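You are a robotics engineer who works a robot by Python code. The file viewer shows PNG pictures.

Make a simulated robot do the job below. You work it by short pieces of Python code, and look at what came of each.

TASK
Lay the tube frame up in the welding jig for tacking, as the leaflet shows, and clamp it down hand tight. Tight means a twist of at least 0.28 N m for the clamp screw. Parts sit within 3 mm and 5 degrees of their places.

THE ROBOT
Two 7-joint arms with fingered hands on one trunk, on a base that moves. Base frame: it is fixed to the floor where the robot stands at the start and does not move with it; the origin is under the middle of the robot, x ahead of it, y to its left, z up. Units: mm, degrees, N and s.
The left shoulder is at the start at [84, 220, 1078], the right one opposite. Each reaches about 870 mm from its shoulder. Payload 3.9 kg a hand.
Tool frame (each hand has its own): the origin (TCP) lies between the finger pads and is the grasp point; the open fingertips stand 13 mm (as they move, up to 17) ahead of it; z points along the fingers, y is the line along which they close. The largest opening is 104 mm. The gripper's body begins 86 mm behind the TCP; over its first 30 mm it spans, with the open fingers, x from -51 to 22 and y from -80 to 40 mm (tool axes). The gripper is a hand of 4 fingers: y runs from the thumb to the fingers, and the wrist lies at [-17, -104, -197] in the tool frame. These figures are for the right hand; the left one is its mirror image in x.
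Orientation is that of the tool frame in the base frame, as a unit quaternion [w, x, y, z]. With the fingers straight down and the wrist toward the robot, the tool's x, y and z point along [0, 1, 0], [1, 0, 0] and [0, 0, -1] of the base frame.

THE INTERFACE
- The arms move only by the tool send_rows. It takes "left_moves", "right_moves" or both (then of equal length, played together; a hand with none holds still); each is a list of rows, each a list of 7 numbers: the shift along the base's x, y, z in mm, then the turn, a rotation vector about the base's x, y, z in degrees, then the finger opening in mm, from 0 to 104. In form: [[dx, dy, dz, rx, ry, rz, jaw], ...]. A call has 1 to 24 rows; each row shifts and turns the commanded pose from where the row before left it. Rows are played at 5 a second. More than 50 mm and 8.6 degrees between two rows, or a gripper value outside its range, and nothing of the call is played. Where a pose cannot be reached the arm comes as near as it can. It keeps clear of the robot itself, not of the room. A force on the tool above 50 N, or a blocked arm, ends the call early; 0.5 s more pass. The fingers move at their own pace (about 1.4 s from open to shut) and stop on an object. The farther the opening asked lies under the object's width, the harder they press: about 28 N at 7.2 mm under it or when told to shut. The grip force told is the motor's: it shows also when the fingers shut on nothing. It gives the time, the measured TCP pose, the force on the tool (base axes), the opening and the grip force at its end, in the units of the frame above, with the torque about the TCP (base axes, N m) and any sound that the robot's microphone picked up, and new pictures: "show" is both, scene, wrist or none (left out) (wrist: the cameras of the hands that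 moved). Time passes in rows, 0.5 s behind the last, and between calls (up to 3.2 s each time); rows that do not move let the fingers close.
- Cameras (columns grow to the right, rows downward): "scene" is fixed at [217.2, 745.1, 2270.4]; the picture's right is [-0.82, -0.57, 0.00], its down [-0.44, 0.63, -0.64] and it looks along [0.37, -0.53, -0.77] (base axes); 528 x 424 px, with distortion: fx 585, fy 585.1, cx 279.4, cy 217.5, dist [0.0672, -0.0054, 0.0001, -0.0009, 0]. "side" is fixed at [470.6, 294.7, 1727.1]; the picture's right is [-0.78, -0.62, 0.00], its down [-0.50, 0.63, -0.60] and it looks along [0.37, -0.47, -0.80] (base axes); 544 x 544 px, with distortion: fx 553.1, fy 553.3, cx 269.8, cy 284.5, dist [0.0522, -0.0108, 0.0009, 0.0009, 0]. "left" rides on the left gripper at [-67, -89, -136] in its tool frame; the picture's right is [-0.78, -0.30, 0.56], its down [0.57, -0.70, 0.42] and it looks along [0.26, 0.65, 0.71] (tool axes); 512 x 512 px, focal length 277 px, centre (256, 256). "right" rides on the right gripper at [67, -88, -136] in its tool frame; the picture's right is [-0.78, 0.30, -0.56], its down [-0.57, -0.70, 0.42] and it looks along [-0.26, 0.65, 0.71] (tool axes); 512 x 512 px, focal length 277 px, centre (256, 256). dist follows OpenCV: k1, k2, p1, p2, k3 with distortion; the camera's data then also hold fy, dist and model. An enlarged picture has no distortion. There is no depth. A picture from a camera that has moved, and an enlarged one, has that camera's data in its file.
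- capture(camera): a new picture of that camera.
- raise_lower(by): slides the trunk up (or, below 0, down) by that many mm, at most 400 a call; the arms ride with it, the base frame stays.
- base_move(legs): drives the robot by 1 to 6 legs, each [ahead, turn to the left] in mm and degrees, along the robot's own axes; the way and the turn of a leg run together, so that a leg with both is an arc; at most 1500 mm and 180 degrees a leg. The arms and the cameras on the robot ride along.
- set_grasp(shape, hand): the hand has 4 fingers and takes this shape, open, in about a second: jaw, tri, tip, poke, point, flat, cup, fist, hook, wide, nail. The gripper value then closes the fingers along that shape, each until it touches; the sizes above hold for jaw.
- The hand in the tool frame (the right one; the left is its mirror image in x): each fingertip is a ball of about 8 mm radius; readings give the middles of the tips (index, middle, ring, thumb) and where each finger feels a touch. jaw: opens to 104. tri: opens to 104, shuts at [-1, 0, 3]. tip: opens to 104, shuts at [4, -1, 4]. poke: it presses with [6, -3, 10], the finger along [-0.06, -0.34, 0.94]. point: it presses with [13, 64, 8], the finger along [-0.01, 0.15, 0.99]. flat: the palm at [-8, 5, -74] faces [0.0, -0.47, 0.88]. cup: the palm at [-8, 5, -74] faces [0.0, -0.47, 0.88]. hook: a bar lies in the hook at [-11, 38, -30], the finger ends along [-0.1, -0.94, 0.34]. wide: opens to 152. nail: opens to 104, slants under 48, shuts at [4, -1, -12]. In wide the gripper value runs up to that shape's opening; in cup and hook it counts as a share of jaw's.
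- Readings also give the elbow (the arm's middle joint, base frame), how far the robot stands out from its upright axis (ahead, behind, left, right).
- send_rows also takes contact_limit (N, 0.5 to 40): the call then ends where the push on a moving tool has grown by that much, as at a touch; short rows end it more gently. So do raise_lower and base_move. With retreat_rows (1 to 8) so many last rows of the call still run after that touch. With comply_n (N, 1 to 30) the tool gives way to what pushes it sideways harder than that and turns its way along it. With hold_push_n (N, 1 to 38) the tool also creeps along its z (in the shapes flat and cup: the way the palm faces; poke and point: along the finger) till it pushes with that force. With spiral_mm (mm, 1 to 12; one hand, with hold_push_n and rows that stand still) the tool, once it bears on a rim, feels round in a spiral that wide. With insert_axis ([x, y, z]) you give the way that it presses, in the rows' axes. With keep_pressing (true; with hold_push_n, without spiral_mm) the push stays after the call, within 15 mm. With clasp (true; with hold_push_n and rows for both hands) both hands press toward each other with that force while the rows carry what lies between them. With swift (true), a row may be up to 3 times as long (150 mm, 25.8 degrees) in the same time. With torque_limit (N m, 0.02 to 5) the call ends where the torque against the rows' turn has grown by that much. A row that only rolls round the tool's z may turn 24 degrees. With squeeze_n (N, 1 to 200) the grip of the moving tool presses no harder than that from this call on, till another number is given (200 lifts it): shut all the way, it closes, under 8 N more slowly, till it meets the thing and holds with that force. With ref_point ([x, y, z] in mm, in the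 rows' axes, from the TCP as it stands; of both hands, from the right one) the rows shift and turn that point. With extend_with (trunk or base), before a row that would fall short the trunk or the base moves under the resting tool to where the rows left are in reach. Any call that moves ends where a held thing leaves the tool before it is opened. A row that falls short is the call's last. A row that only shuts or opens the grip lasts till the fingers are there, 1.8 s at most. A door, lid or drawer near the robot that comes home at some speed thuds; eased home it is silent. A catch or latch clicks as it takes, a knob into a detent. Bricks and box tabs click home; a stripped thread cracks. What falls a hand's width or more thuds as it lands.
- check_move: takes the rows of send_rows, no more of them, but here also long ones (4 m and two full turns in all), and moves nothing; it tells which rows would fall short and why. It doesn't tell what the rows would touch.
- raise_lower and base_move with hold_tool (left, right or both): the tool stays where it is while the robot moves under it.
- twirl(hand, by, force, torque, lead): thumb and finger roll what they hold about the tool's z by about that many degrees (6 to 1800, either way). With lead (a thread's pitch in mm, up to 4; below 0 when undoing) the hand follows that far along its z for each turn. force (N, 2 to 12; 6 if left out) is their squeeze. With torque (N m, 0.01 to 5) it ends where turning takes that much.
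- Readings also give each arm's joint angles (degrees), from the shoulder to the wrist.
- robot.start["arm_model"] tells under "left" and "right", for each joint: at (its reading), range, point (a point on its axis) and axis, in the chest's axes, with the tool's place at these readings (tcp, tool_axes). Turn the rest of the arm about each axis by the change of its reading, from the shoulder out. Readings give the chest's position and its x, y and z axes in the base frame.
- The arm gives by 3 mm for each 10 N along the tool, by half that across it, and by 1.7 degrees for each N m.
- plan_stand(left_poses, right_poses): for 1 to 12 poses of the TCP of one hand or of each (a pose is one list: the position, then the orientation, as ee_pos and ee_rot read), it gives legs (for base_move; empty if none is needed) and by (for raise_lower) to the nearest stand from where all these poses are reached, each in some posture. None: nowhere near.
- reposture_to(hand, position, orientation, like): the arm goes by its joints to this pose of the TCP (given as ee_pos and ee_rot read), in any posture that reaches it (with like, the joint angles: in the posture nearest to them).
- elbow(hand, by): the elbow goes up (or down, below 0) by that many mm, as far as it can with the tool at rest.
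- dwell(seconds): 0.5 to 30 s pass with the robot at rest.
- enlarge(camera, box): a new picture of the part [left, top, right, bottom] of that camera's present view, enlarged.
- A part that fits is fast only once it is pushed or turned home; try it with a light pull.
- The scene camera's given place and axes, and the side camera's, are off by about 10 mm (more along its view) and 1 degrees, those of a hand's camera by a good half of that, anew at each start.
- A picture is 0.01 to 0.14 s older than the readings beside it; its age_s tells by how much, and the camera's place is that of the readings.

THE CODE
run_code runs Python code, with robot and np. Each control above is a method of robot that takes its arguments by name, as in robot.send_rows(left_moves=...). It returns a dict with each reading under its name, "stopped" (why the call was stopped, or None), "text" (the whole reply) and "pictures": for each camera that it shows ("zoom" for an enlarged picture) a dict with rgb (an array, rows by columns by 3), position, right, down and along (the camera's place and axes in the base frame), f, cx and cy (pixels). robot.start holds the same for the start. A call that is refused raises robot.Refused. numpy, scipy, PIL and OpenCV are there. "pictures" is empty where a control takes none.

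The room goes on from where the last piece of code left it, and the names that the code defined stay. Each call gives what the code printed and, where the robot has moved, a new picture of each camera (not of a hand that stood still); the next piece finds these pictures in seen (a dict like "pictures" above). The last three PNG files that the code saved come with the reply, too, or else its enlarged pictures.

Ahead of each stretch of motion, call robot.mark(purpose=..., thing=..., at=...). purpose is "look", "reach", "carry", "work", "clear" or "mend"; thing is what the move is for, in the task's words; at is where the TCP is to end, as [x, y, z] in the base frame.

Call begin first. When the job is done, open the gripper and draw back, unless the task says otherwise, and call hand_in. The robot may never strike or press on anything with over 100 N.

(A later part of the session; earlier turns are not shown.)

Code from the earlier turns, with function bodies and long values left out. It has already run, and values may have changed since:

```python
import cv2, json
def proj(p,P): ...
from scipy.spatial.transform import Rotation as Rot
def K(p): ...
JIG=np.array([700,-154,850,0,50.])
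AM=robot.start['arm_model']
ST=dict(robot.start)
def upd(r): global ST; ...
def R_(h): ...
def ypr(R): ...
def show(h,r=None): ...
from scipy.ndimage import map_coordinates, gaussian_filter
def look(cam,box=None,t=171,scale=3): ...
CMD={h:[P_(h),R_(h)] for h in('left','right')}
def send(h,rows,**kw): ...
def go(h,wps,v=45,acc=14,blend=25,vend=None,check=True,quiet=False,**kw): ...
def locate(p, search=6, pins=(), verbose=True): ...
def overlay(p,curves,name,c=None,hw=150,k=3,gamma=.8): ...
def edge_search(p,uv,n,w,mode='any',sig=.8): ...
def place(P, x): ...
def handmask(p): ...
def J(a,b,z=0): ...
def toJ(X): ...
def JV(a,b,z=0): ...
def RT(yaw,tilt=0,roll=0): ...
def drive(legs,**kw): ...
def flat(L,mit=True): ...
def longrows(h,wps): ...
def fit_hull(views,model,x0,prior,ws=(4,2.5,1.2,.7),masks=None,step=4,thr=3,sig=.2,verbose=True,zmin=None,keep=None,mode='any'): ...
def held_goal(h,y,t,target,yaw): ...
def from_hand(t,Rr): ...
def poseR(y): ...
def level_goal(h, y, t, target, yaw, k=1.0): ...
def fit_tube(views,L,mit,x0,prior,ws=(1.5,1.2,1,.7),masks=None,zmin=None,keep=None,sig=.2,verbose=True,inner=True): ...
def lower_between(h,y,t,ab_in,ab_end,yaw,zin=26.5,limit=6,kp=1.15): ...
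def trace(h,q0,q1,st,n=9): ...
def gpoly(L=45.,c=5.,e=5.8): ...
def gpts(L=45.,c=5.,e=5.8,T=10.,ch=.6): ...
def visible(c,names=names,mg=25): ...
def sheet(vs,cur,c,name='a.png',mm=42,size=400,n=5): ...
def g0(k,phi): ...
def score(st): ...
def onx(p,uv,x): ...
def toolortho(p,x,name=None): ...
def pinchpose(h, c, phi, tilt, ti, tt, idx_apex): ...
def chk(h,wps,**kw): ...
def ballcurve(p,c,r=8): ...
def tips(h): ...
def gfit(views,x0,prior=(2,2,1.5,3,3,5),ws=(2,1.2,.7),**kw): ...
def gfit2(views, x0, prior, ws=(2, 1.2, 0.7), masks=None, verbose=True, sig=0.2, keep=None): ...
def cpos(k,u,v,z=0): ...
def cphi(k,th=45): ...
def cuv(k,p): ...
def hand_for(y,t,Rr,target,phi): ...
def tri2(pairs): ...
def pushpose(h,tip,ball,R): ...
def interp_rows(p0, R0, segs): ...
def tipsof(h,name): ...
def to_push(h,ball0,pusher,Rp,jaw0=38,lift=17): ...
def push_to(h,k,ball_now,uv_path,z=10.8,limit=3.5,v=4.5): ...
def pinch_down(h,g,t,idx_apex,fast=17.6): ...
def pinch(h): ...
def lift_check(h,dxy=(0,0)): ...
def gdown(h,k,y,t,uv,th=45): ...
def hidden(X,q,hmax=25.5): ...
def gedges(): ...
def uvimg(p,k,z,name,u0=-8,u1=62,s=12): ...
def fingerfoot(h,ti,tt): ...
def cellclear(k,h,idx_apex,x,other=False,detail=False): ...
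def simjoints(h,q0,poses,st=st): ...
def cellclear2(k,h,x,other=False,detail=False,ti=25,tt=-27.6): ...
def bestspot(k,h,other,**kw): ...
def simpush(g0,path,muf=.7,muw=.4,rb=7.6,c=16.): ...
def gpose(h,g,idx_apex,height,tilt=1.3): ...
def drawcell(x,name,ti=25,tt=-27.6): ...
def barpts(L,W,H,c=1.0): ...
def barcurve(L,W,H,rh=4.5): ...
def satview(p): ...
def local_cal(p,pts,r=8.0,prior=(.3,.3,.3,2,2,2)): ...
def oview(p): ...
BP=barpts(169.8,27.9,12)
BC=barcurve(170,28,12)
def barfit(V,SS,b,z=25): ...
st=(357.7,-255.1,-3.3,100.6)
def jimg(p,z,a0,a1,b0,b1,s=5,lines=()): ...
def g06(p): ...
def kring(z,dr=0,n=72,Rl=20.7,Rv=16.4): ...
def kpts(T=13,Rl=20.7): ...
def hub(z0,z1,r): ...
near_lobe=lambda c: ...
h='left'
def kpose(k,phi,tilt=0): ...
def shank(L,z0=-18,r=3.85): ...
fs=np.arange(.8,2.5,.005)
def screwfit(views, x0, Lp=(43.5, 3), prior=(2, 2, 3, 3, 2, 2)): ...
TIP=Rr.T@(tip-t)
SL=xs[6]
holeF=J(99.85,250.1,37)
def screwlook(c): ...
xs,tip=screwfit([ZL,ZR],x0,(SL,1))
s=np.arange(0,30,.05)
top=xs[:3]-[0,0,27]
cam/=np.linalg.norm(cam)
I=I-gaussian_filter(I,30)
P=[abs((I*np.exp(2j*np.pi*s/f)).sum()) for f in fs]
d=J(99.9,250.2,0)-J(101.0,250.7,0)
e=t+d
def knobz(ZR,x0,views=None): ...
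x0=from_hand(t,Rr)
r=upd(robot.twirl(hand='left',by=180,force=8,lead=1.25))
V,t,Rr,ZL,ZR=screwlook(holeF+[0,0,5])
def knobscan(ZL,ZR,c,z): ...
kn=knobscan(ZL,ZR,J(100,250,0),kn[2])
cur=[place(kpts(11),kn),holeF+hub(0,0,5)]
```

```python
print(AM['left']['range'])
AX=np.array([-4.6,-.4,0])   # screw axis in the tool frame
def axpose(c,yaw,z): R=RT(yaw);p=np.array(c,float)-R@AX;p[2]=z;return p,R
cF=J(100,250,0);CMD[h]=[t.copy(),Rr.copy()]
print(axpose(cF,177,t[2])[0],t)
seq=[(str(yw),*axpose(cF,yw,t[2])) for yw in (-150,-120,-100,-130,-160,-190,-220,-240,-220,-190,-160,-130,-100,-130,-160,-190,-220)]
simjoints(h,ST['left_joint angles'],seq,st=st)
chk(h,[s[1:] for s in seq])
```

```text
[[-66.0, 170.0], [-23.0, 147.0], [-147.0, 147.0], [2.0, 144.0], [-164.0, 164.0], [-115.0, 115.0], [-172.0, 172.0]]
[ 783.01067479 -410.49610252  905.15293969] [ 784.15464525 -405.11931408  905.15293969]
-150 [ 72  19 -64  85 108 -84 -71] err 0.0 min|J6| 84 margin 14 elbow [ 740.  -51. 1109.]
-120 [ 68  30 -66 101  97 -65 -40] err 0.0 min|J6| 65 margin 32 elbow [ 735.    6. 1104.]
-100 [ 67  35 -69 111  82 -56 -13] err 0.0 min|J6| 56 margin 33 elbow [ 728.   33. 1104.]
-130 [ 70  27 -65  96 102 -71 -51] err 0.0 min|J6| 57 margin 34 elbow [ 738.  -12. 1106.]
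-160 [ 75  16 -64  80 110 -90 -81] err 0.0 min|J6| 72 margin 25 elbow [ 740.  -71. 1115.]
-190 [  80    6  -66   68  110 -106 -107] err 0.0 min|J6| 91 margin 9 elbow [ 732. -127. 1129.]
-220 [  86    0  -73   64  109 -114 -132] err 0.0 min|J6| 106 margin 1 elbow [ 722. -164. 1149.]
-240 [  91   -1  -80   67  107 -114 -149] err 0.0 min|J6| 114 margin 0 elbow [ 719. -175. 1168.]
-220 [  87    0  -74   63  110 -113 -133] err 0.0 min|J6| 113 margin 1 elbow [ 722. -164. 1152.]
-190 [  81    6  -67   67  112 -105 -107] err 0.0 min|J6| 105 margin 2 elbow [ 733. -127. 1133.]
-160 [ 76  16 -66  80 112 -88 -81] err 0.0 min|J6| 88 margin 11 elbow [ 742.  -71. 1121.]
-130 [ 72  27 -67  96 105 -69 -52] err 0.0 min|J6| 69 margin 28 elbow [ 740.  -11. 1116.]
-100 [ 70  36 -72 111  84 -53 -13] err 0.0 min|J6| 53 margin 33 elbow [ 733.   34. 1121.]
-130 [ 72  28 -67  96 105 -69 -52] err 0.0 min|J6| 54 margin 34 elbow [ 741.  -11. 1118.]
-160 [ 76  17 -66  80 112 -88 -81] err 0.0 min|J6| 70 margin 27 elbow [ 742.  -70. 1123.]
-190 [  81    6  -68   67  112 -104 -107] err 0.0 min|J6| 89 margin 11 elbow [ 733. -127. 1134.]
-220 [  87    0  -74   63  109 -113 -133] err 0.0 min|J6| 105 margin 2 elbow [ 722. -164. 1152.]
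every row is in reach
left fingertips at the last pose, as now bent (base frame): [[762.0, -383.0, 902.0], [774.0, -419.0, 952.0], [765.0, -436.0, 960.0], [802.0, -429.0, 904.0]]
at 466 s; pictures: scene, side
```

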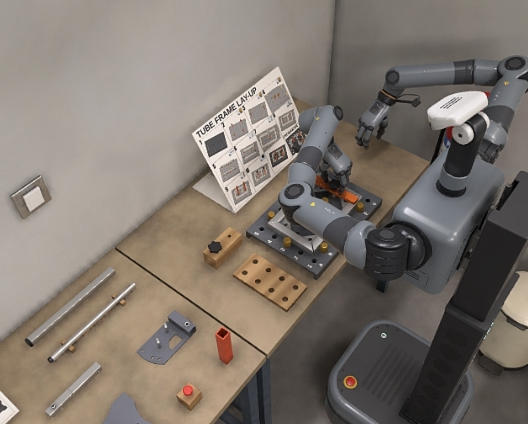

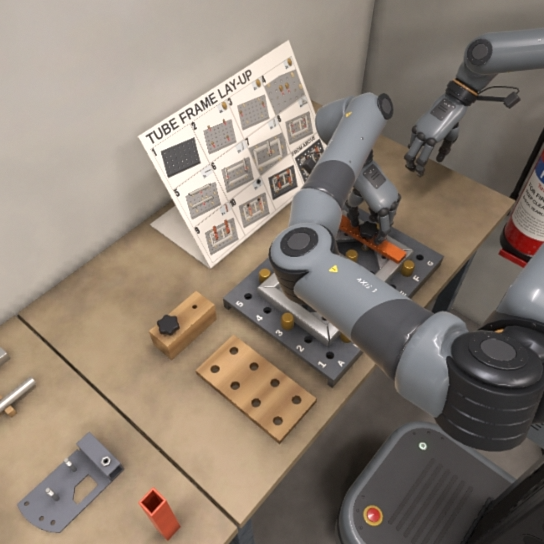

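```python
seq=[(str(yw),*axpose(cF,yw,t[2])) for yw in (-150,-120,-90,-60,-30,-5,-30,-60,-90,-120,-150,-185,-150,-120,-90,-60,-30,-5)]
simjoints(h,ST['left_joint angles'],seq,st=st)
chk(h,[s[1:] for s in seq])
for rows in ([[0,0,0,0,0,20,45]]*3,[[1.5,.5,0,0,0,20,45]]*3):
    try: print(robot.check_move(left_moves=rows)['text'][:200])
    except Exception as ex: print('refused',ex)
```

```text
-150 [ 72  19 -64  85 108 -84 -71] err 0.0 min|J6| 84 margin 14 elbow [ 740.  -51. 1109.]
-120 [ 68  30 -66 101  97 -65 -40] err 0.0 min|J6| 65 margin 32 elbow [ 735.    6. 1104.]
-90 [ 65  36 -70 114  72 -55   2] err 0.0 min|J6| 55 margin 30 elbow [ 725.   42. 1100.]
-60 [ 60  35 -72 121  42 -64  43] err 0.0 min|J6| 55 margin 23 elbow [ 713.   43. 1071.]
-30 [ 57  27 -74 121  26 -85  73] err 0.0 min|J6| 66 margin 22 elbow [ 709.   10. 1044.]
-5 [  56   18  -75  115   22 -104   93] err 0.0 min|J6| 87 margin 11 elbow [ 704.  -35. 1026.]
-30 [ 57  27 -74 121  26 -85  73] err 0.0 min|J6| 85 margin 13 elbow [ 709.   10. 1044.]
-60 [ 60  35 -73 121  43 -64  43] err 0.0 min|J6| 64 margin 22 elbow [ 714.   43. 1071.]
-90 [ 66  37 -71 114  72 -54   2] err 0.0 min|J6| 54 margin 23 elbow [ 726.   42. 1103.]
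-120 [ 69  30 -67 101  98 -64 -40] err 0.0 min|J6| 54 margin 30 elbow [ 736.    6. 1109.]
-150 [ 73  20 -65  85 109 -83 -72] err 0.0 min|J6| 66 margin 32 elbow [ 741.  -50. 1114.]
-185 [  79    8  -66   69  111 -103 -102] err 0.0 min|J6| 84 margin 12 elbow [ 734. -119. 1128.]
-150 [ 73  20 -65  85 109 -83 -72] err 0.0 min|J6| 83 margin 13 elbow [ 741.  -50. 1114.]
-120 [ 70  30 -67 101  98 -64 -40] err 0.0 min|J6| 64 margin 33 elbow [ 736.    6. 1111.]
-90 [ 67  37 -72 114  73 -53   3] err 0.0 min|J6| 53 margin 30 elbow [ 727.   42. 1109.]
-60 [ 62  36 -74 121  43 -63  44] err 0.0 min|J6| 53 margin 23 elbow [ 717.   44. 1079.]
-30 [ 59  28 -75 121  27 -84  75] err 0.0 min|J6| 64 margin 22 elbow [ 713.   11. 1052.]
-5 [  58   18  -76  116   23 -103   95] err 0.0 min|J6| 86 margin 12 elbow [ 708.  -33. 1034.]
every row is in reach
left fingertips at the last pose, as now bent (base frame): [[811.0, -412.0, 902.0], [781.0, -390.0, 952.0], [779.0, -370.0, 960.0], [752.0, -398.0, 904.0]]
every row is in reach
left fingertips at the last pose, as now bent (base frame): [[759.0, -424.0, 902.0], [794.0, -408.0, 952.0], [812.0, -415.0, 960.0], [799.0, -379.0, 904.0]]
every row is in reach
left fingertips at the last pose, as now bent (base frame): [[764.0, -423.0, 902.0], [798.0, -406.0, 952.0], [816.0, -413.0, 960.0], [804.0, -377.0, 904.0]]
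at 466 s; pictures: scene, side
```

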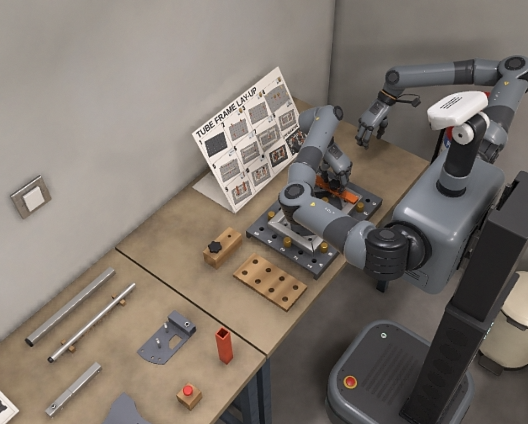

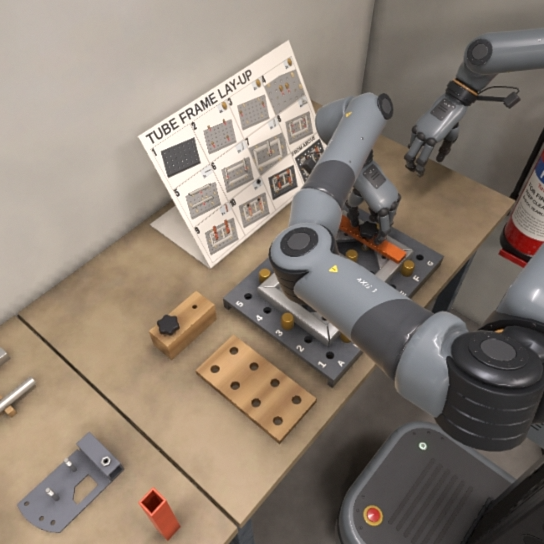

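```python
def rollrows(c,yaw0,degs,z0,z1,jaw,p0=None,R0=None):
    # turn about the screw axis; a start that is off the axis is blended out over the first rows
    p,R=CMD[h];rows=[];cum=np.cumsum(degs);pa,Ra=axpose(c,yaw0,z0);off=p-pa;offR=Rot.from_matrix(R@Ra.T).as_rotvec()
    for i,a in enumerate(cum):
        f=a/cum[-1];w=max(0,1-(i+1)/3)
        pn,Rn=axpose(c,yaw0+a,z0+(z1-z0)*f);pn=pn+off*w;Rn=Rot.from_rotvec(offR*w).as_matrix()@Rn
        rows.append([float(v) for v in (*(pn-p),*np.degrees(Rot.from_matrix(Rn@R.T).as_rotvec()),jaw)]);p,R=pn,Rn
    return rows
BACK=np.array([8,18,24,25,25,25,24,19,12.]);FWD=np.array([5,11,16,19,20,20,20,20,19,16,10,4.])
print(BACK.sum(),FWD.sum())
yaw=ypr(Rr)[0]-360;zk=kn[2]-2.6
Y0=-3.
rows=rollrows(cF,yaw,BACK*(Y0-yaw)/180,t[2],zk,54)
c_=robot.check_move(left_moves=rows);print(c_['text'][:100]);print(np.round(rows,1))
ST.pop('left_touch',None)
r=send(h,rows,swift=True);show(h,r)
V,t,Rr,ZL,ZR=screwlook(holeF+[0,0,5])
kn=knobscan(ZL,ZR,cF,kn[2]);print('axis in tool',Rr.T@(kn[:3]-t))
cur=[place(np.r_[kpts(11),hub(-18,-20,8)],kn),holeF+hub(0,0,5)]
overlay(ZR,cur,'a.png',c=holeF+[0,0,5],hw=200,k=2.4,gamma=.6)
overlay(ZL,cur,'b.png',c=kn[:3]-[0,0,10],hw=270,k=1.8,gamma=.6)
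```

```text
180.0 180.0
every row is in reach
left fingertips at the last pose, as now bent (base frame): [[811.0, -411.0, 9
[[ 0.3 -1.8  0.1  0.1 -0.1  8.  54. ]
 [ 1.  -1.6  0.1  0.1 -0.1 18.  54. ]
 [ 1.3 -0.8  0.2  0.1 -0.1 24.  54. ]
 [ 1.2  1.6  0.2  0.   0.  25.  54. ]
 [ 0.4  2.   0.2  0.   0.  25.  54. ]
 [-0.5  1.9  0.2  0.   0.  25.  54. ]
 [-1.2  1.5  0.2  0.   0.  24.  54. ]
 [-1.3  0.8  0.1  0.   0.  19.  54. ]
 [-0.9  0.2  0.1  0.   0.  12.  54. ]]
t=467.9 left pos [ 781.6 -401.1  906.1] ypr [-2.92 -0.09 -0.4 ] F [-0.2, -0.4, -0.4] T [-0.01, 0.0, 0.01] gap 52.4 grip 0.1 stop None
    left_fingertips: [[-10.0, 34.0, 4.2], [10.9, -3.2, -46.2], [30.4, -7.3, -53.9], [-0.9, -35.6, 1.9]]
    left_joint angles: [61.2, 19.1, -78.0, 115.9, 25.8, -102.7, 100.2]
    left joints allow a turn about the tool's z of: [260.0, -70.0]
located: n 5 rms px 0.08 own [-0.03 -0.01 -0.04  1.9  -0.44 -0.94] sd [0.3  0.22 0.14] tcp [ 784.02 -402.09  905.83] ypr [-2.95 -0.12 -0.4 ] tcp-cmd [-0.27 -0.74 -0.58]
knob top J [100.05 249.95  59.72] yaw -16.0 score 6.9
axis in tool [-3.82050827 -0.11578011 -3.25550564]
at 468 s; pictures: scene, left, side, a.png, b.png
```

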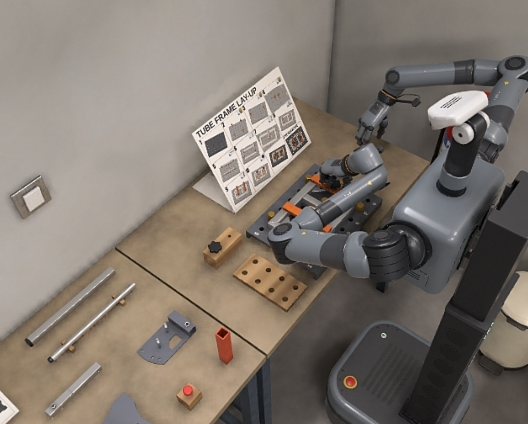

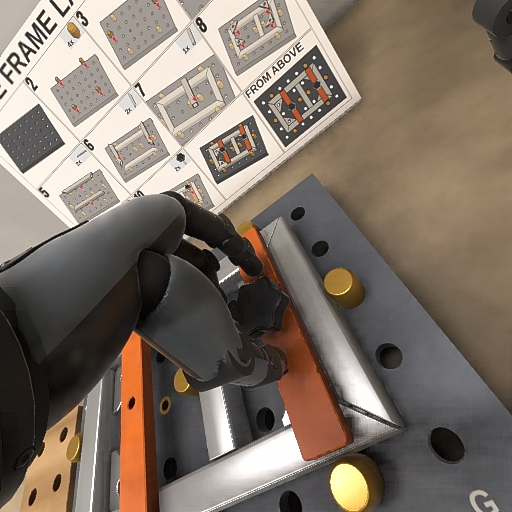

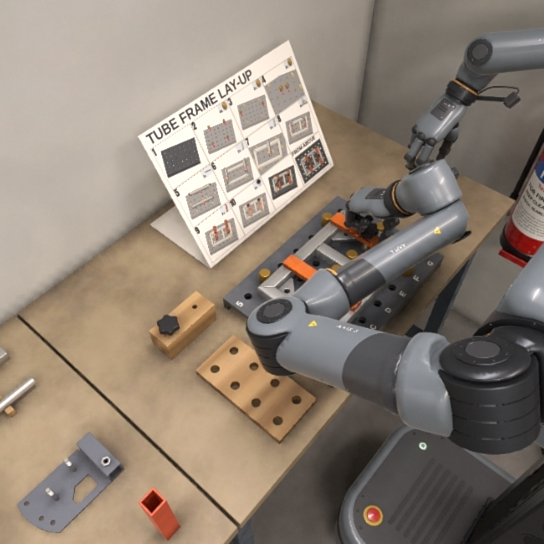

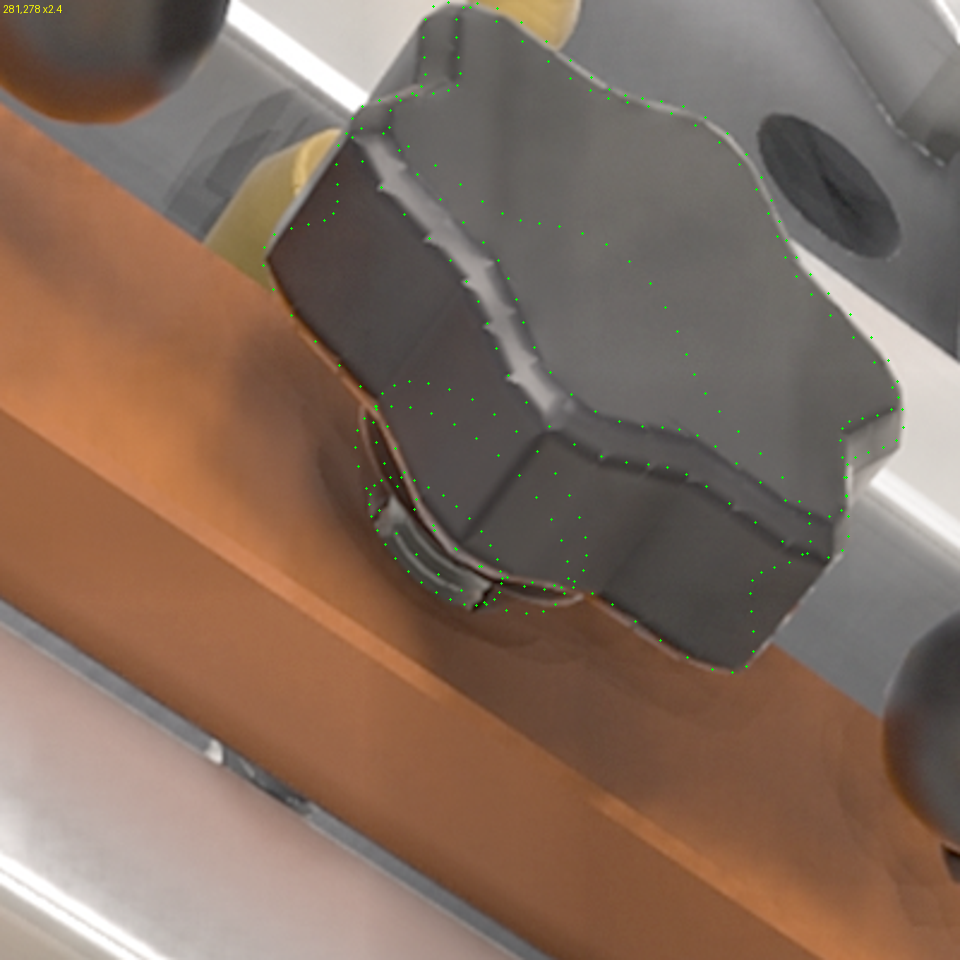

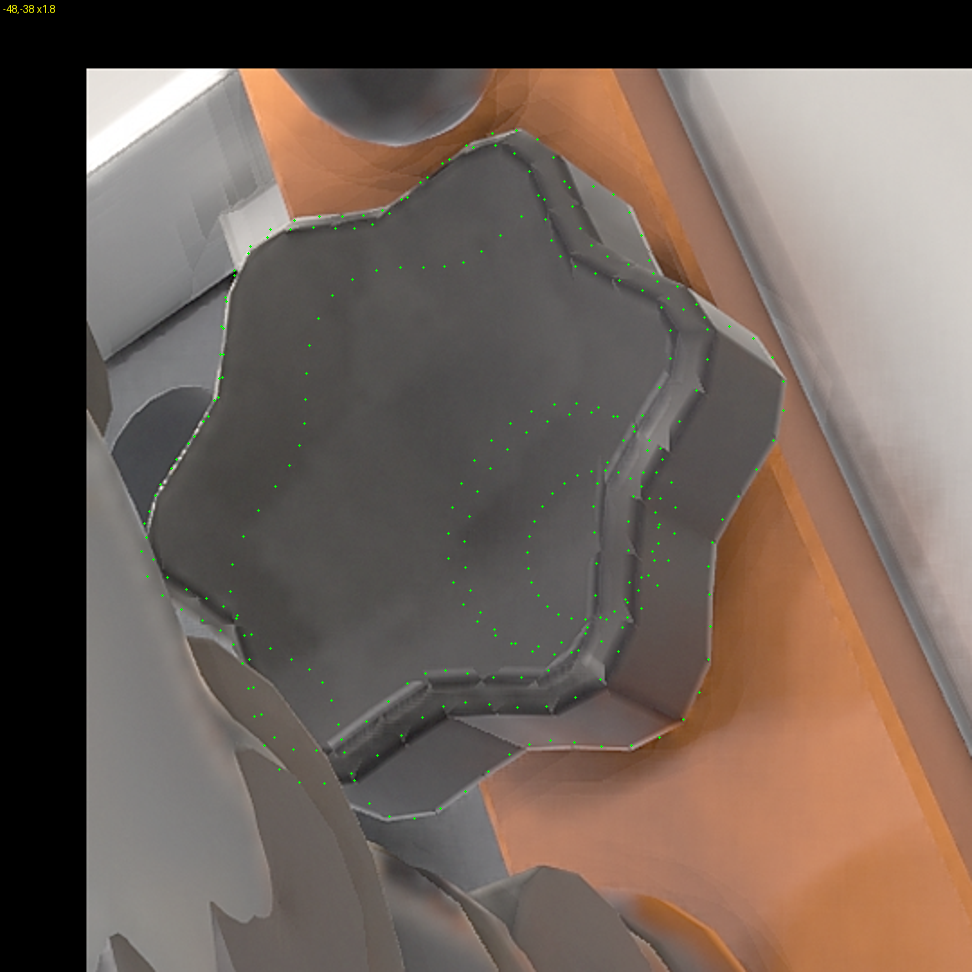

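```python
CMD[h]=[t.copy(),Rr.copy()]
def grip(c,yaw,z,n=10):
    p,R=CMD[h];pn,Rn=axpose(c,yaw,z)
    row=[float(v) for v in (*(pn-p),*np.degrees(Rot.from_matrix(Rn@R.T).as_rotvec()))]
    ST.pop('left_touch',None)
    if np.abs(row).max()>.25: send(h,[row+[42]],squeeze_n=n)
    return send(h,[[0,0,0,0,0,0,0]],squeeze_n=n)
zk=kn[2]-2.9
r=grip(cF,Y0,zk);show(h,r)
rows=rollrows(cF,Y0,-FWD,zk,zk-.62,0)
try: r=send(h,rows,torque_limit=.15)
except robot.Refused as ex:
    print('refused',ex);r=send(h,rows,torque_limit=.15,swift=True)
show(h,r)
V,t,Rr,ZL,ZR=screwlook(holeF+[0,0,5])
kn=knobscan(ZL,ZR,cF,kn[2]-.6);print('axis in tool',Rr.T@(kn[:3]-t))
cur=[place(np.r_[kpts(11),hub(-18,-18,8.2)],kn),holeF+hub(0,0,5)]
overlay(ZR,cur,'a.png',c=holeF+[0,0,5],hw=200,k=2.4,gamma=.6)
```

```text
t=469.7 left pos [ 782.8 -400.9  907.6] ypr [-2.92  0.25  0.07] F [-0.7, -0.5, -1.3] T [0.01, 0.02, 0.03] gap 35.5 grip 10.0 stop None
    left_mean force: [0.1, -0.32, -0.06]
    left_fingertips: [[-9.0, 22.8, 3.9], [11.3, -2.7, -50.1], [30.0, -6.3, -58.5], [0.3, -26.8, 2.7]]
    left_touch: [[-9.3, 18.1, 4.3], -, -, [-0.4, -19.7, 3.6]]
    left_joint angles: [61.4, 19.0, -77.7, 115.6, 26.3, -103.0, 99.7]
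    left joints allow a turn about the tool's z of: [260.0, -70.0]
t=472.5 left pos [ 781.5 -410.5  906.9] ypr [177.08   0.25   0.4 ] F [-1.0, 0.5, 0.5] T [0.0, 0.02, 0.01] gap 34.5 grip 9.8 stop None
    left_fingertips: [[-9.4, 23.9, 3.5], [11.1, -2.1, -56.4], [29.7, -3.4, -65.3], [0.9, -25.1, 2.2]]
    left_touch: [[-9.3, 18.9, 4.1], -, -, [0.0, -18.8, 3.8]]
    left_joint angles: [81.1, 9.0, -69.0, 69.9, 114.2, -99.4, -101.8]
    left joints allow a turn about the tool's z of: [80.0, -250.0]
located: n 5 rms px 0.21 own [ 0.   -0.02 -0.03  1.15  2.72 -2.13] sd [0.27 0.29 0.15] tcp [ 782.95 -410.48  905.9 ] ypr [177.1    0.11   0.28] tcp-cmd [-0.06  0.01  0.32]
knob top J [100.15 250.02  59.09] yaw -18.5 score 6.7
axis in tool [-4.55809638 -0.62683068 -2.59665193]
at 472 s; pictures: scene, left, side, a.png
```

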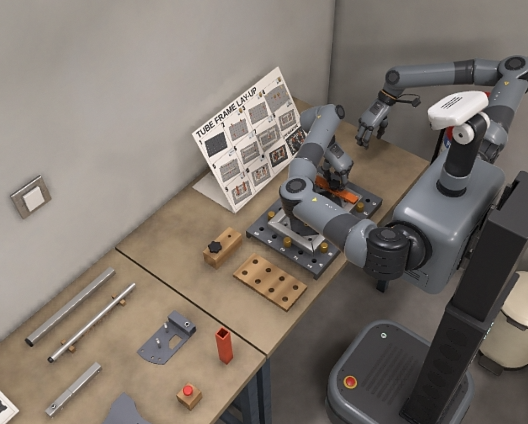

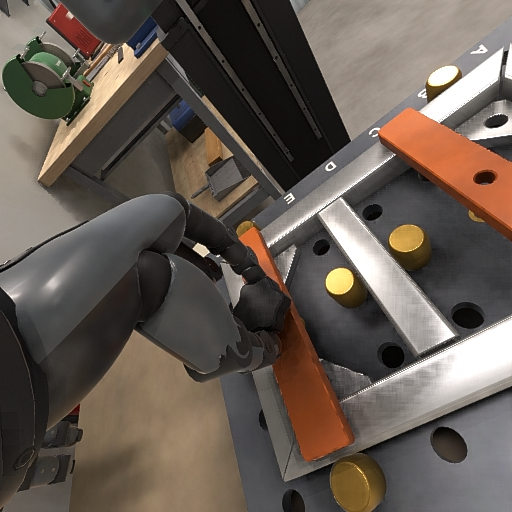

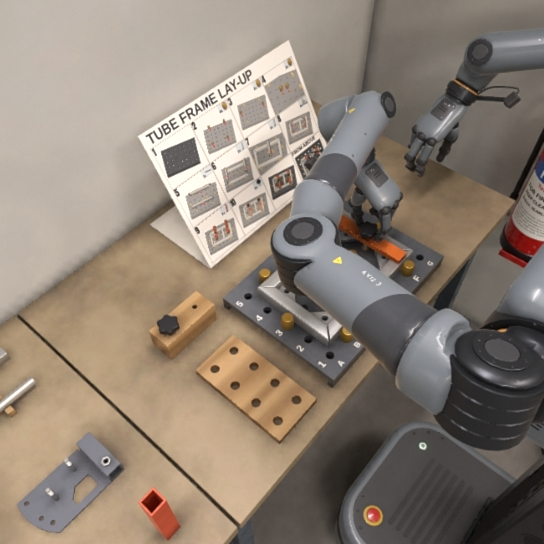

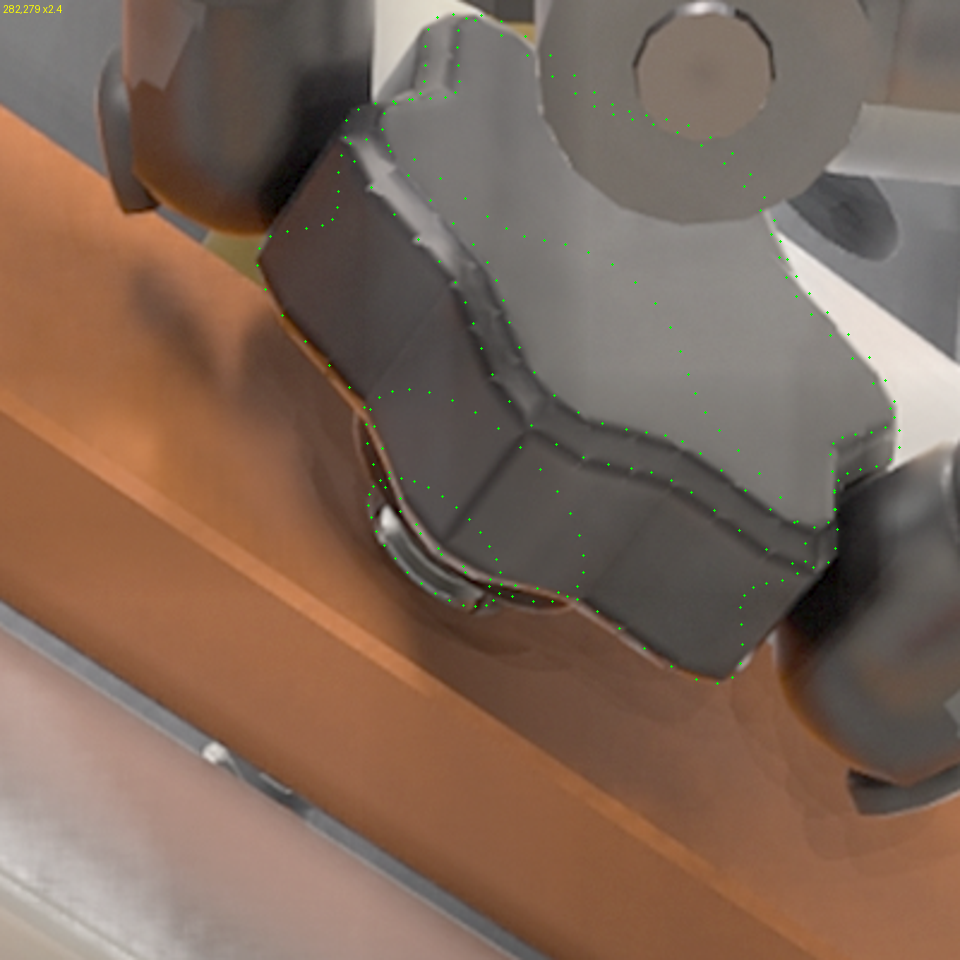

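```python
def swingback(c,yaw,z0,z1,Y0):
    n=len(BACK);rows=[[0,0,0,0,0,0,54]]+rollrows(c,yaw,BACK*(Y0-yaw)/180,z0,z1,54);rows[-1][6]=46
    c_=robot.check_move(left_moves=rows)
    if not c_['text'].startswith('every row'): print(c_['text']);raise RuntimeError
    r=send(h,rows,swift=True)
    if r['stopped']: show(h,r);raise RuntimeError
def stroke(c,Y0,z,degs=FWD,tl=.15,n=10):
    ST.pop('left_touch',None);send(h,[[0,0,0,0,0,0,0]],squeeze_n=n)
    tc=ST.get('left_touch');print(' grip gap',ST['left_finger_gap'],'F',ST.get('left_mean force'),'touch',tc and (tc[0],tc[3]))
    if not(31<ST['left_finger_gap']<38.5): raise RuntimeError('odd grip')
    r=send(h,rollrows(c,Y0,-degs,z,z-1.25*degs.sum()/360,0),torque_limit=tl)
    print(' t',ST['time_s'],'yaw',ypr(R_(h))[0].round(1),'F',ST['left_ft_force'],'T',ST['left_wrist_torque'],'q',np.round(ST['left_joint angles']),r['stopped']);return r
def knobnow(c,z,hole):
    V,t,Rr,ZL,ZR=screwlook(hole+[0,0,5])
    k=fit_hull([g06(ZL),g06(ZR)],lambda p:place(kpts(11),p),np.r_[c[:2],z,ypr(Rr)[0]+104.8],[.7,.7,2,8],ws=(2,1.2,.6),step=3,keep=near_lobe(c),verbose=False)
    print(' knob top J',toJ(k[:3]).round(2),'yaw',round(k[3]%60-60,1),'axis in tool',(Rr.T@(k[:3]-t)).round(1));return k,V,t,Rr,ZL,ZR
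for i in range(4):
    CMD[h]=[t.copy(),Rr.copy()];yaw=ypr(Rr)[0];yaw-=360*(yaw>90);zk=kn[2]-2.7
    swingback(cF,yaw,t[2],zk,Y0)
    r=stroke(cF,Y0,zk)
    kn,V,t,Rr,ZL,ZR=knobnow(cF,kn[2]-.62,holeF)
    if r['stopped']: break
cur=[place(np.r_[kpts(11),hub(-18,-18,8.2)],kn),holeF+hub(0,0,5)]
overlay(ZR,cur,'a.png',c=holeF+[0,0,5],hw=200,k=2.4,gamma=.6)
```

```text
grip gap 35.5 F [-0.34, -0.08, -0.08] touch ([-8.6, 17.2, 3.6], [-0.6, -21.2, 3.4])
 t 479.9 yaw 176.9 F [-3.2, -1.1, 0.0] T [0.01, 0.01, 0.08] q [  81.    9.  -69.   69.  114. -100. -102.] None
located: n 5 rms px 0.18 own [-0.03 -0.03 -0.06  0.73  3.19 -3.19] sd [0.27 0.3  0.15] tcp [ 782.89 -410.88  905.44] ypr [176.84  -0.12   0.27] tcp-cmd [-0.12 -0.39  0.28]
 knob top J [100.15 249.97  58.38] yaw -19.5 axis in tool [-5.  -0.6 -2.4]
 grip gap 32.7 F [-0.07, -0.09, 0.04] touch ([-8.6, 17.9, 4.0], [0.2, -20.9, 2.5])
 t 487.6 yaw 176.9 F [-1.9, -1.9, 0.0] T [0.0, 0.04, 0.03] q [  80.    8.  -68.   69.  113. -100. -102.] None
located: n 5 rms px 0.17 own [-0.08 -0.04 -0.12  1.73  3.31 -2.54] sd [0.28 0.34 0.15] tcp [ 782.74 -410.13  904.36] ypr [177.1   -0.11  -0.04] tcp-cmd [-0.27  0.37 -0.08]
 knob top J [100.2  249.95  57.71] yaw -21.6 axis in tool [-4.3 -0.9 -2.7]
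 grip gap 35.9 F [-0.14, -0.08, 0.02] touch ([-8.1, 17.4, 4.0], [0.8, -20.7, 3.5])
 t 495.5 yaw 177.1 F [-4.4, -1.0, -0.2] T [0.0, 0.05, 0.02] q [  81.    8.  -69.   69.  114. -100. -102.] None
located: n 5 rms px 0.16 own [ 0.    0.02 -0.    2.5   3.2  -2.62] sd [0.27 0.29 0.15] tcp [ 782.76 -411.41  903.11] ypr [177.02  -0.04  -0.24] tcp-cmd [-0.25 -0.92 -0.67]
 knob top J [100.26 249.92  57.02] yaw -22.9 axis in tool [-5.6 -0.9 -3.3]
 grip gap 31.7 F [0.5, -0.34, 0.15] touch ([-7.6, 16.3, 4.0], [-0.1, -21.9, 3.2])
 t 503.8 yaw 177.0 F [-4.2, -3.9, 0.7] T [-0.01, 0.11, 0.04] q [  80.    9.  -68.   70.  113. -100. -102.] None
located: n 5 rms px 0.17 own [-0.05 -0.02 -0.07  1.65  3.44 -1.87] sd [0.27 0.3  0.15] tcp [ 782.12 -411.    903.08] ypr [176.98   0.01   0.53] tcp-cmd [-0.89 -0.5  -0.  ]
 knob top J [100.19 249.81  56.4 ] yaw -23.8 axis in tool [-5.3 -1.4 -2.8]
at 504 s; pictures: scene, side, a.png
```

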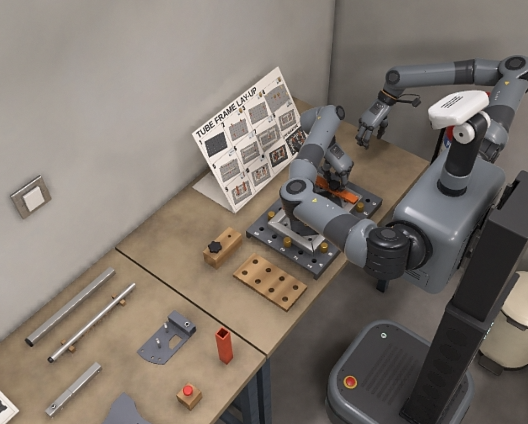

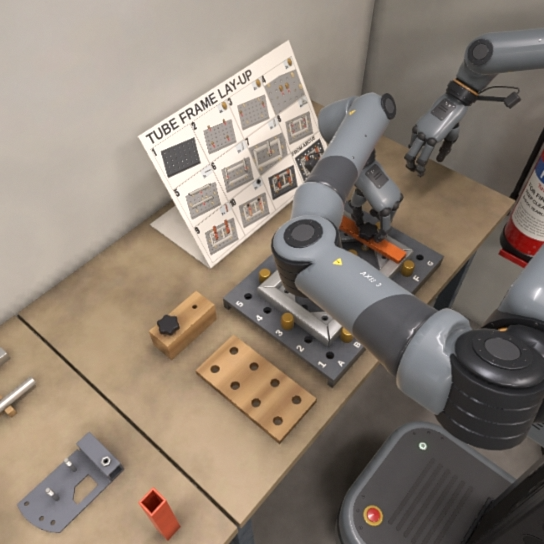

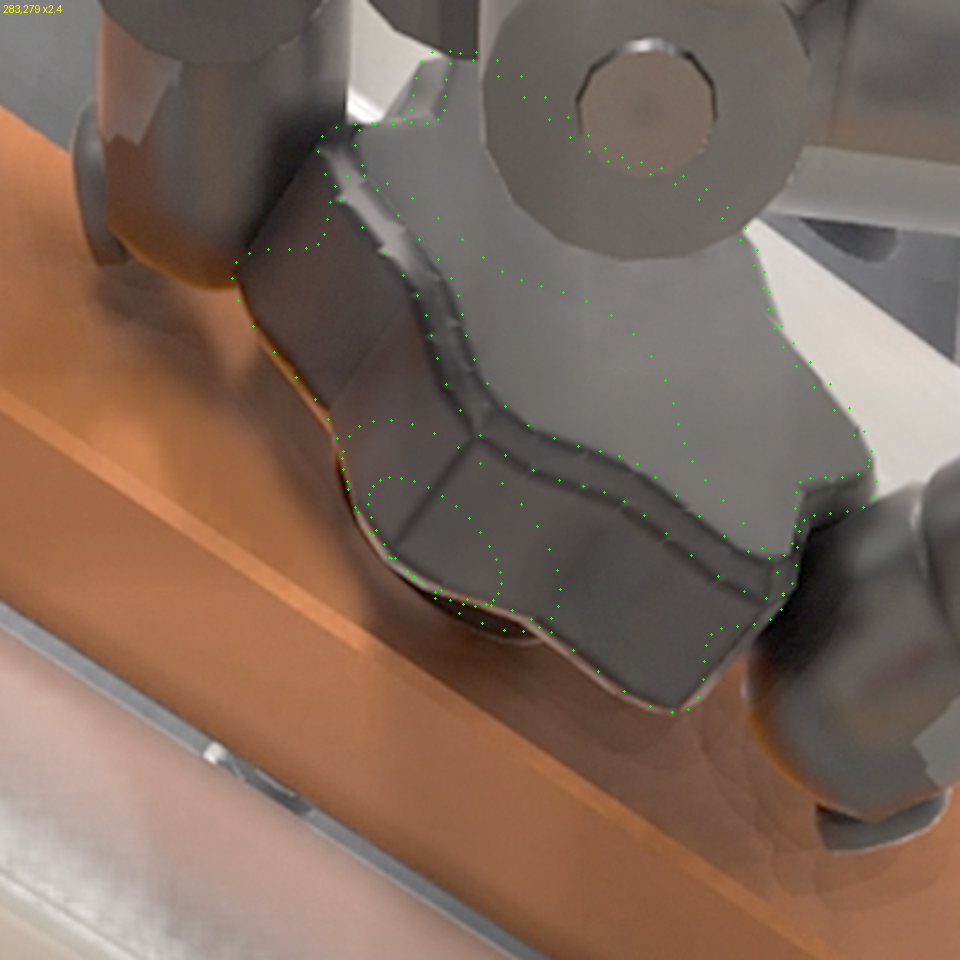

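```python
def nextY0(kn,lo=-22): return (kn[3]-105.5-lo)%60+lo if (kn[3]-105.5-lo)%60+lo<=2 else (kn[3]-105.5-lo)%60+lo-60
def axtorque():
    F=np.array(ST['left_ft_force']);T=np.array(ST['left_wrist_torque']);r=R_(h)@AX/1000;return T[2]-np.cross(r,F)[2]
CMD[h]=[t.copy(),Rr.copy()];yaw=ypr(Rr)[0];yaw-=360*(yaw>90);zk=kn[2]-2.5;Y0=nextY0(kn);print(Y0)
swingback(cF,yaw,t[2],zk,Y0)
r=stroke(cF,Y0,zk)
kn,V,t,Rr,ZL,ZR=knobnow(cF,kn[2]-.62,holeF)
if not r['stopped']:
    CMD[h]=[t.copy(),Rr.copy()];yaw=ypr(Rr)[0];yaw-=360*(yaw>90);zk=kn[2]-2.5;Y0=nextY0(kn);print(Y0)
    swingback(cF,yaw,t[2],zk,Y0)
    SLOW=np.r_[5,10,np.full(13,12.),9];SLOW*=178/SLOW.sum()
    r=stroke(cF,Y0,zk,degs=SLOW,tl=.14,n=16)
    print('axis torque',axtorque());show(h,r)
    kn,V,t,Rr,ZL,ZR=knobnow(cF,kn[2]-.4,holeF)
cur=[place(np.r_[kpts(11),hub(-18,-18,8.2)],kn),holeF+hub(0,0,5)]
overlay(ZR,cur,'a.png',c=holeF+[0,0,5],hw=200,k=2.4,gamma=.6)
```

```text
-9.288272782792149
 grip gap 34.7 F [-0.55, -0.17, -0.05] touch ([-8.1, 17.1, 3.9], [0.0, -20.6, 3.5])
 t 512.4 yaw 170.9 F [-3.9, -2.9, -0.6] T [0.0, 0.02, 0.06] q [  83.    6.  -71.   66.  114. -102. -108.] None
located: n 5 rms px 0.3 own [-0.08 -0.06 -0.15  1.89  3.35 -1.31] sd [0.3  0.36 0.16] tcp [ 782.7  -410.98  902.2 ] ypr [170.94  -0.06  -0.39] tcp-cmd [ 0.19 -0.58 -0.47]
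 knob top J [100.36 250.25  55.51] yaw -24.0 axis in tool [-4.9 -0.5 -2.7]
-9.53494119070001
 grip gap 33.4 F [-0.4, -0.01, -0.1] touch ([-8.0, 15.9, 4.2], [-0.3, -22.0, 1.8])
 t 521.9 yaw 172.3 F [-5.8, -7.7, -0.5] T [-0.01, 0.08, 0.08] q [  82.    7.  -71.   67.  114. -101. -107.] None
axis torque 0.061672086822170555
t=521.9 left pos [ 780.6 -413.2  903.4] ypr [172.3    0.01   0.16] F [-5.8, -7.7, -0.5] T [-0.01, 0.08, 0.08] gap 30.4 grip 16.1 stop None
    left_fingertips: [[-8.7, 22.8, 5.2], [11.2, -2.3, -56.9], [30.5, -4.9, -64.3], [1.3, -24.4, 2.9]]
    left_touch: [[-9.0, 20.0, 5.2], -, -, [-1.7, -19.4, 2.3]]
    left_joint angles: [82.3, 6.8, -70.7, 67.0, 114.4, -101.0, -106.8]
    left joints allow a turn about the tool's z of: [80.0, -250.0]
located: n 5 rms px 0.26 own [ 0.02 -0.02 -0.03  0.77  2.01 -2.02] sd [0.27 0.29 0.15] tcp [ 781.89 -412.69  902.5 ] ypr [172.25  -0.03   0.25] tcp-cmd [-0.76 -2.26  0.72]
 knob top J [100.35 250.14  54.68] yaw -20.0 axis in tool [-6.8 -1.2 -1.6]
at 522 s; pictures: scene, left, side, a.png
```

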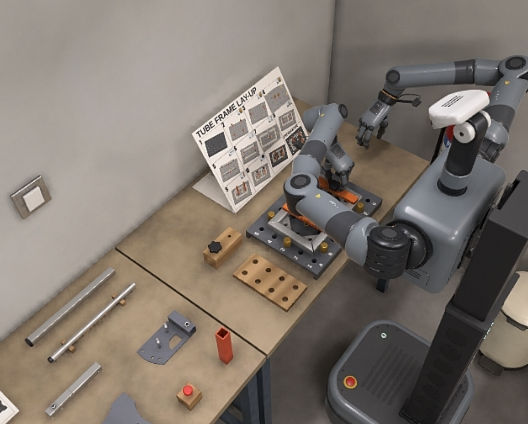

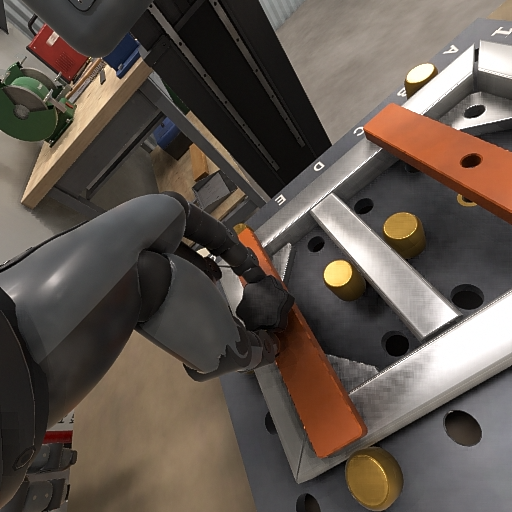

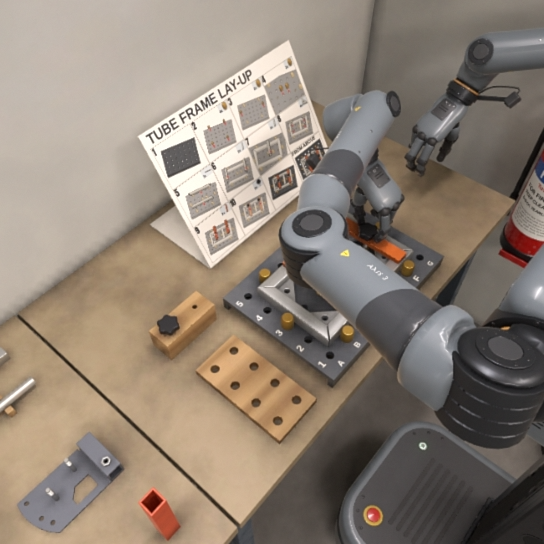

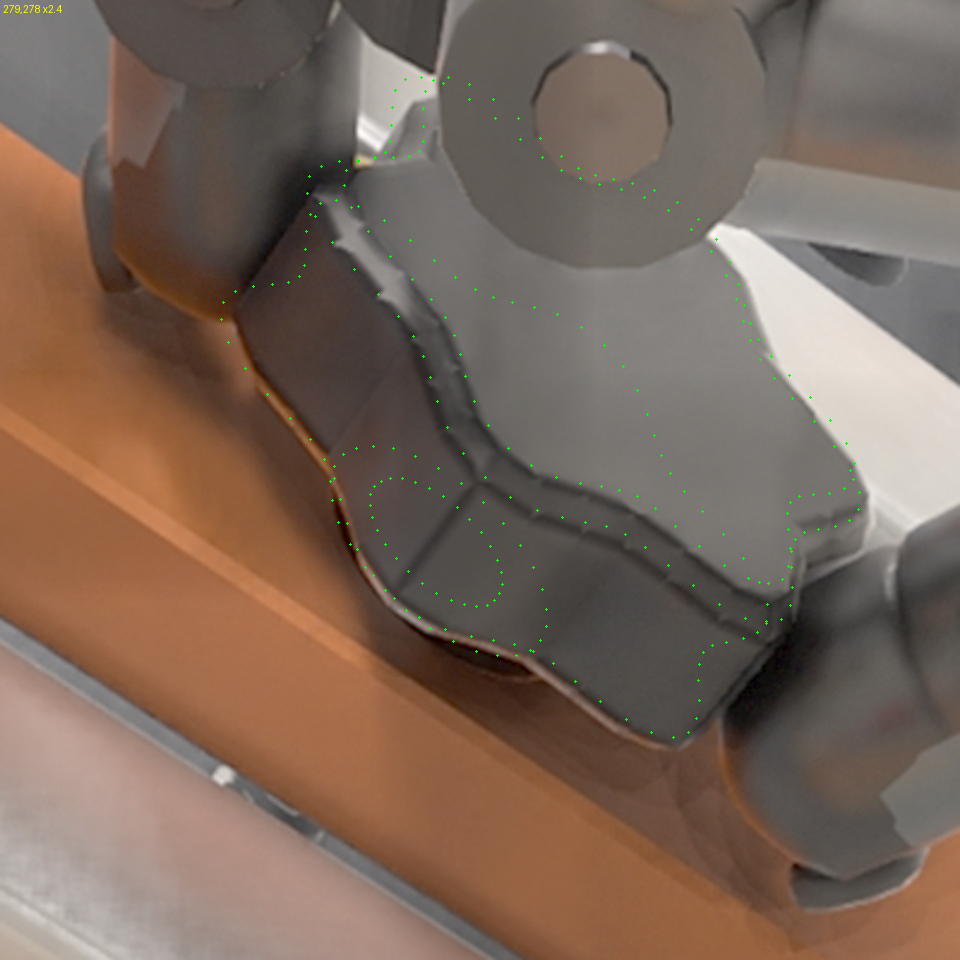

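```python
print(ST['right_ee_pos'],ST['chest position'],ST['robot x, y, heading'])
RV=look('right',t=138);tr,Rrr=locate(RV)
kn,V,t,Rr,ZL,ZR=knobnow(cF,55.2+JIG[2],holeF)
bf=fit_hull([ZR,RV,V],lambda x:place(BP,x[:6]),np.r_[J(100,250,25),JIG[3],0,0],[1,1,1,2,.5,.5],ws=(1.5,1.0,.6),thr=3);print(toJ(bf[:3]))
cur=[place(np.r_[kpts(11),hub(-18,-18,8.2)],kn),holeF+hub(0,0,8.2),place(BC,bf)]
overlay(ZR,cur,'a.png',c=holeF+[0,0,5],hw=200,k=2.4,gamma=.6)
overlay(ZL,cur[:1]+[ballcurve(ZL,t+Rr@tips(h)[i]) for i in (0,3)],'b.png',c=kn[:3]-[0,0,10],hw=300,k=1.6,gamma=.6)
```

```text
[776.8, -641.2, 916.4] [356.0, -257.1, 1180.4] [357.6, -257.4, -3.3]
located: n 6 rms px 0.07 own [ 0.01 -0.01 -0.04  0.23  1.1  -1.29] sd [0.37 0.26 0.43] tcp [ 778.35 -641.11  915.16] ypr [72.29 -0.18 -0.08] tcp-cmd [-0.73 -0.95  0.01]
located: n 5 rms px 0.26 own [ 0.02 -0.02 -0.03  0.77  2.01 -2.01] sd [0.27 0.29 0.15] tcp [ 781.89 -412.69  902.5 ] ypr [172.25  -0.03   0.25] tcp-cmd [-0.76 -2.26  0.71]
 knob top J [100.1  249.91  54.99] yaw -22.6 axis in tool [-7.  -0.9 -1.9]
fit [ 783.54 -406.24  874.51   -3.65   -0.02    0.05] sd [0.05 0.04 0.03 0.04 0.03 0.13] inl [(454, 467), (194, 211), (265, 276)]
[ 99.90386093 250.32325122  25.11978465]
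at 522 s; pictures: a.png, b.png
```

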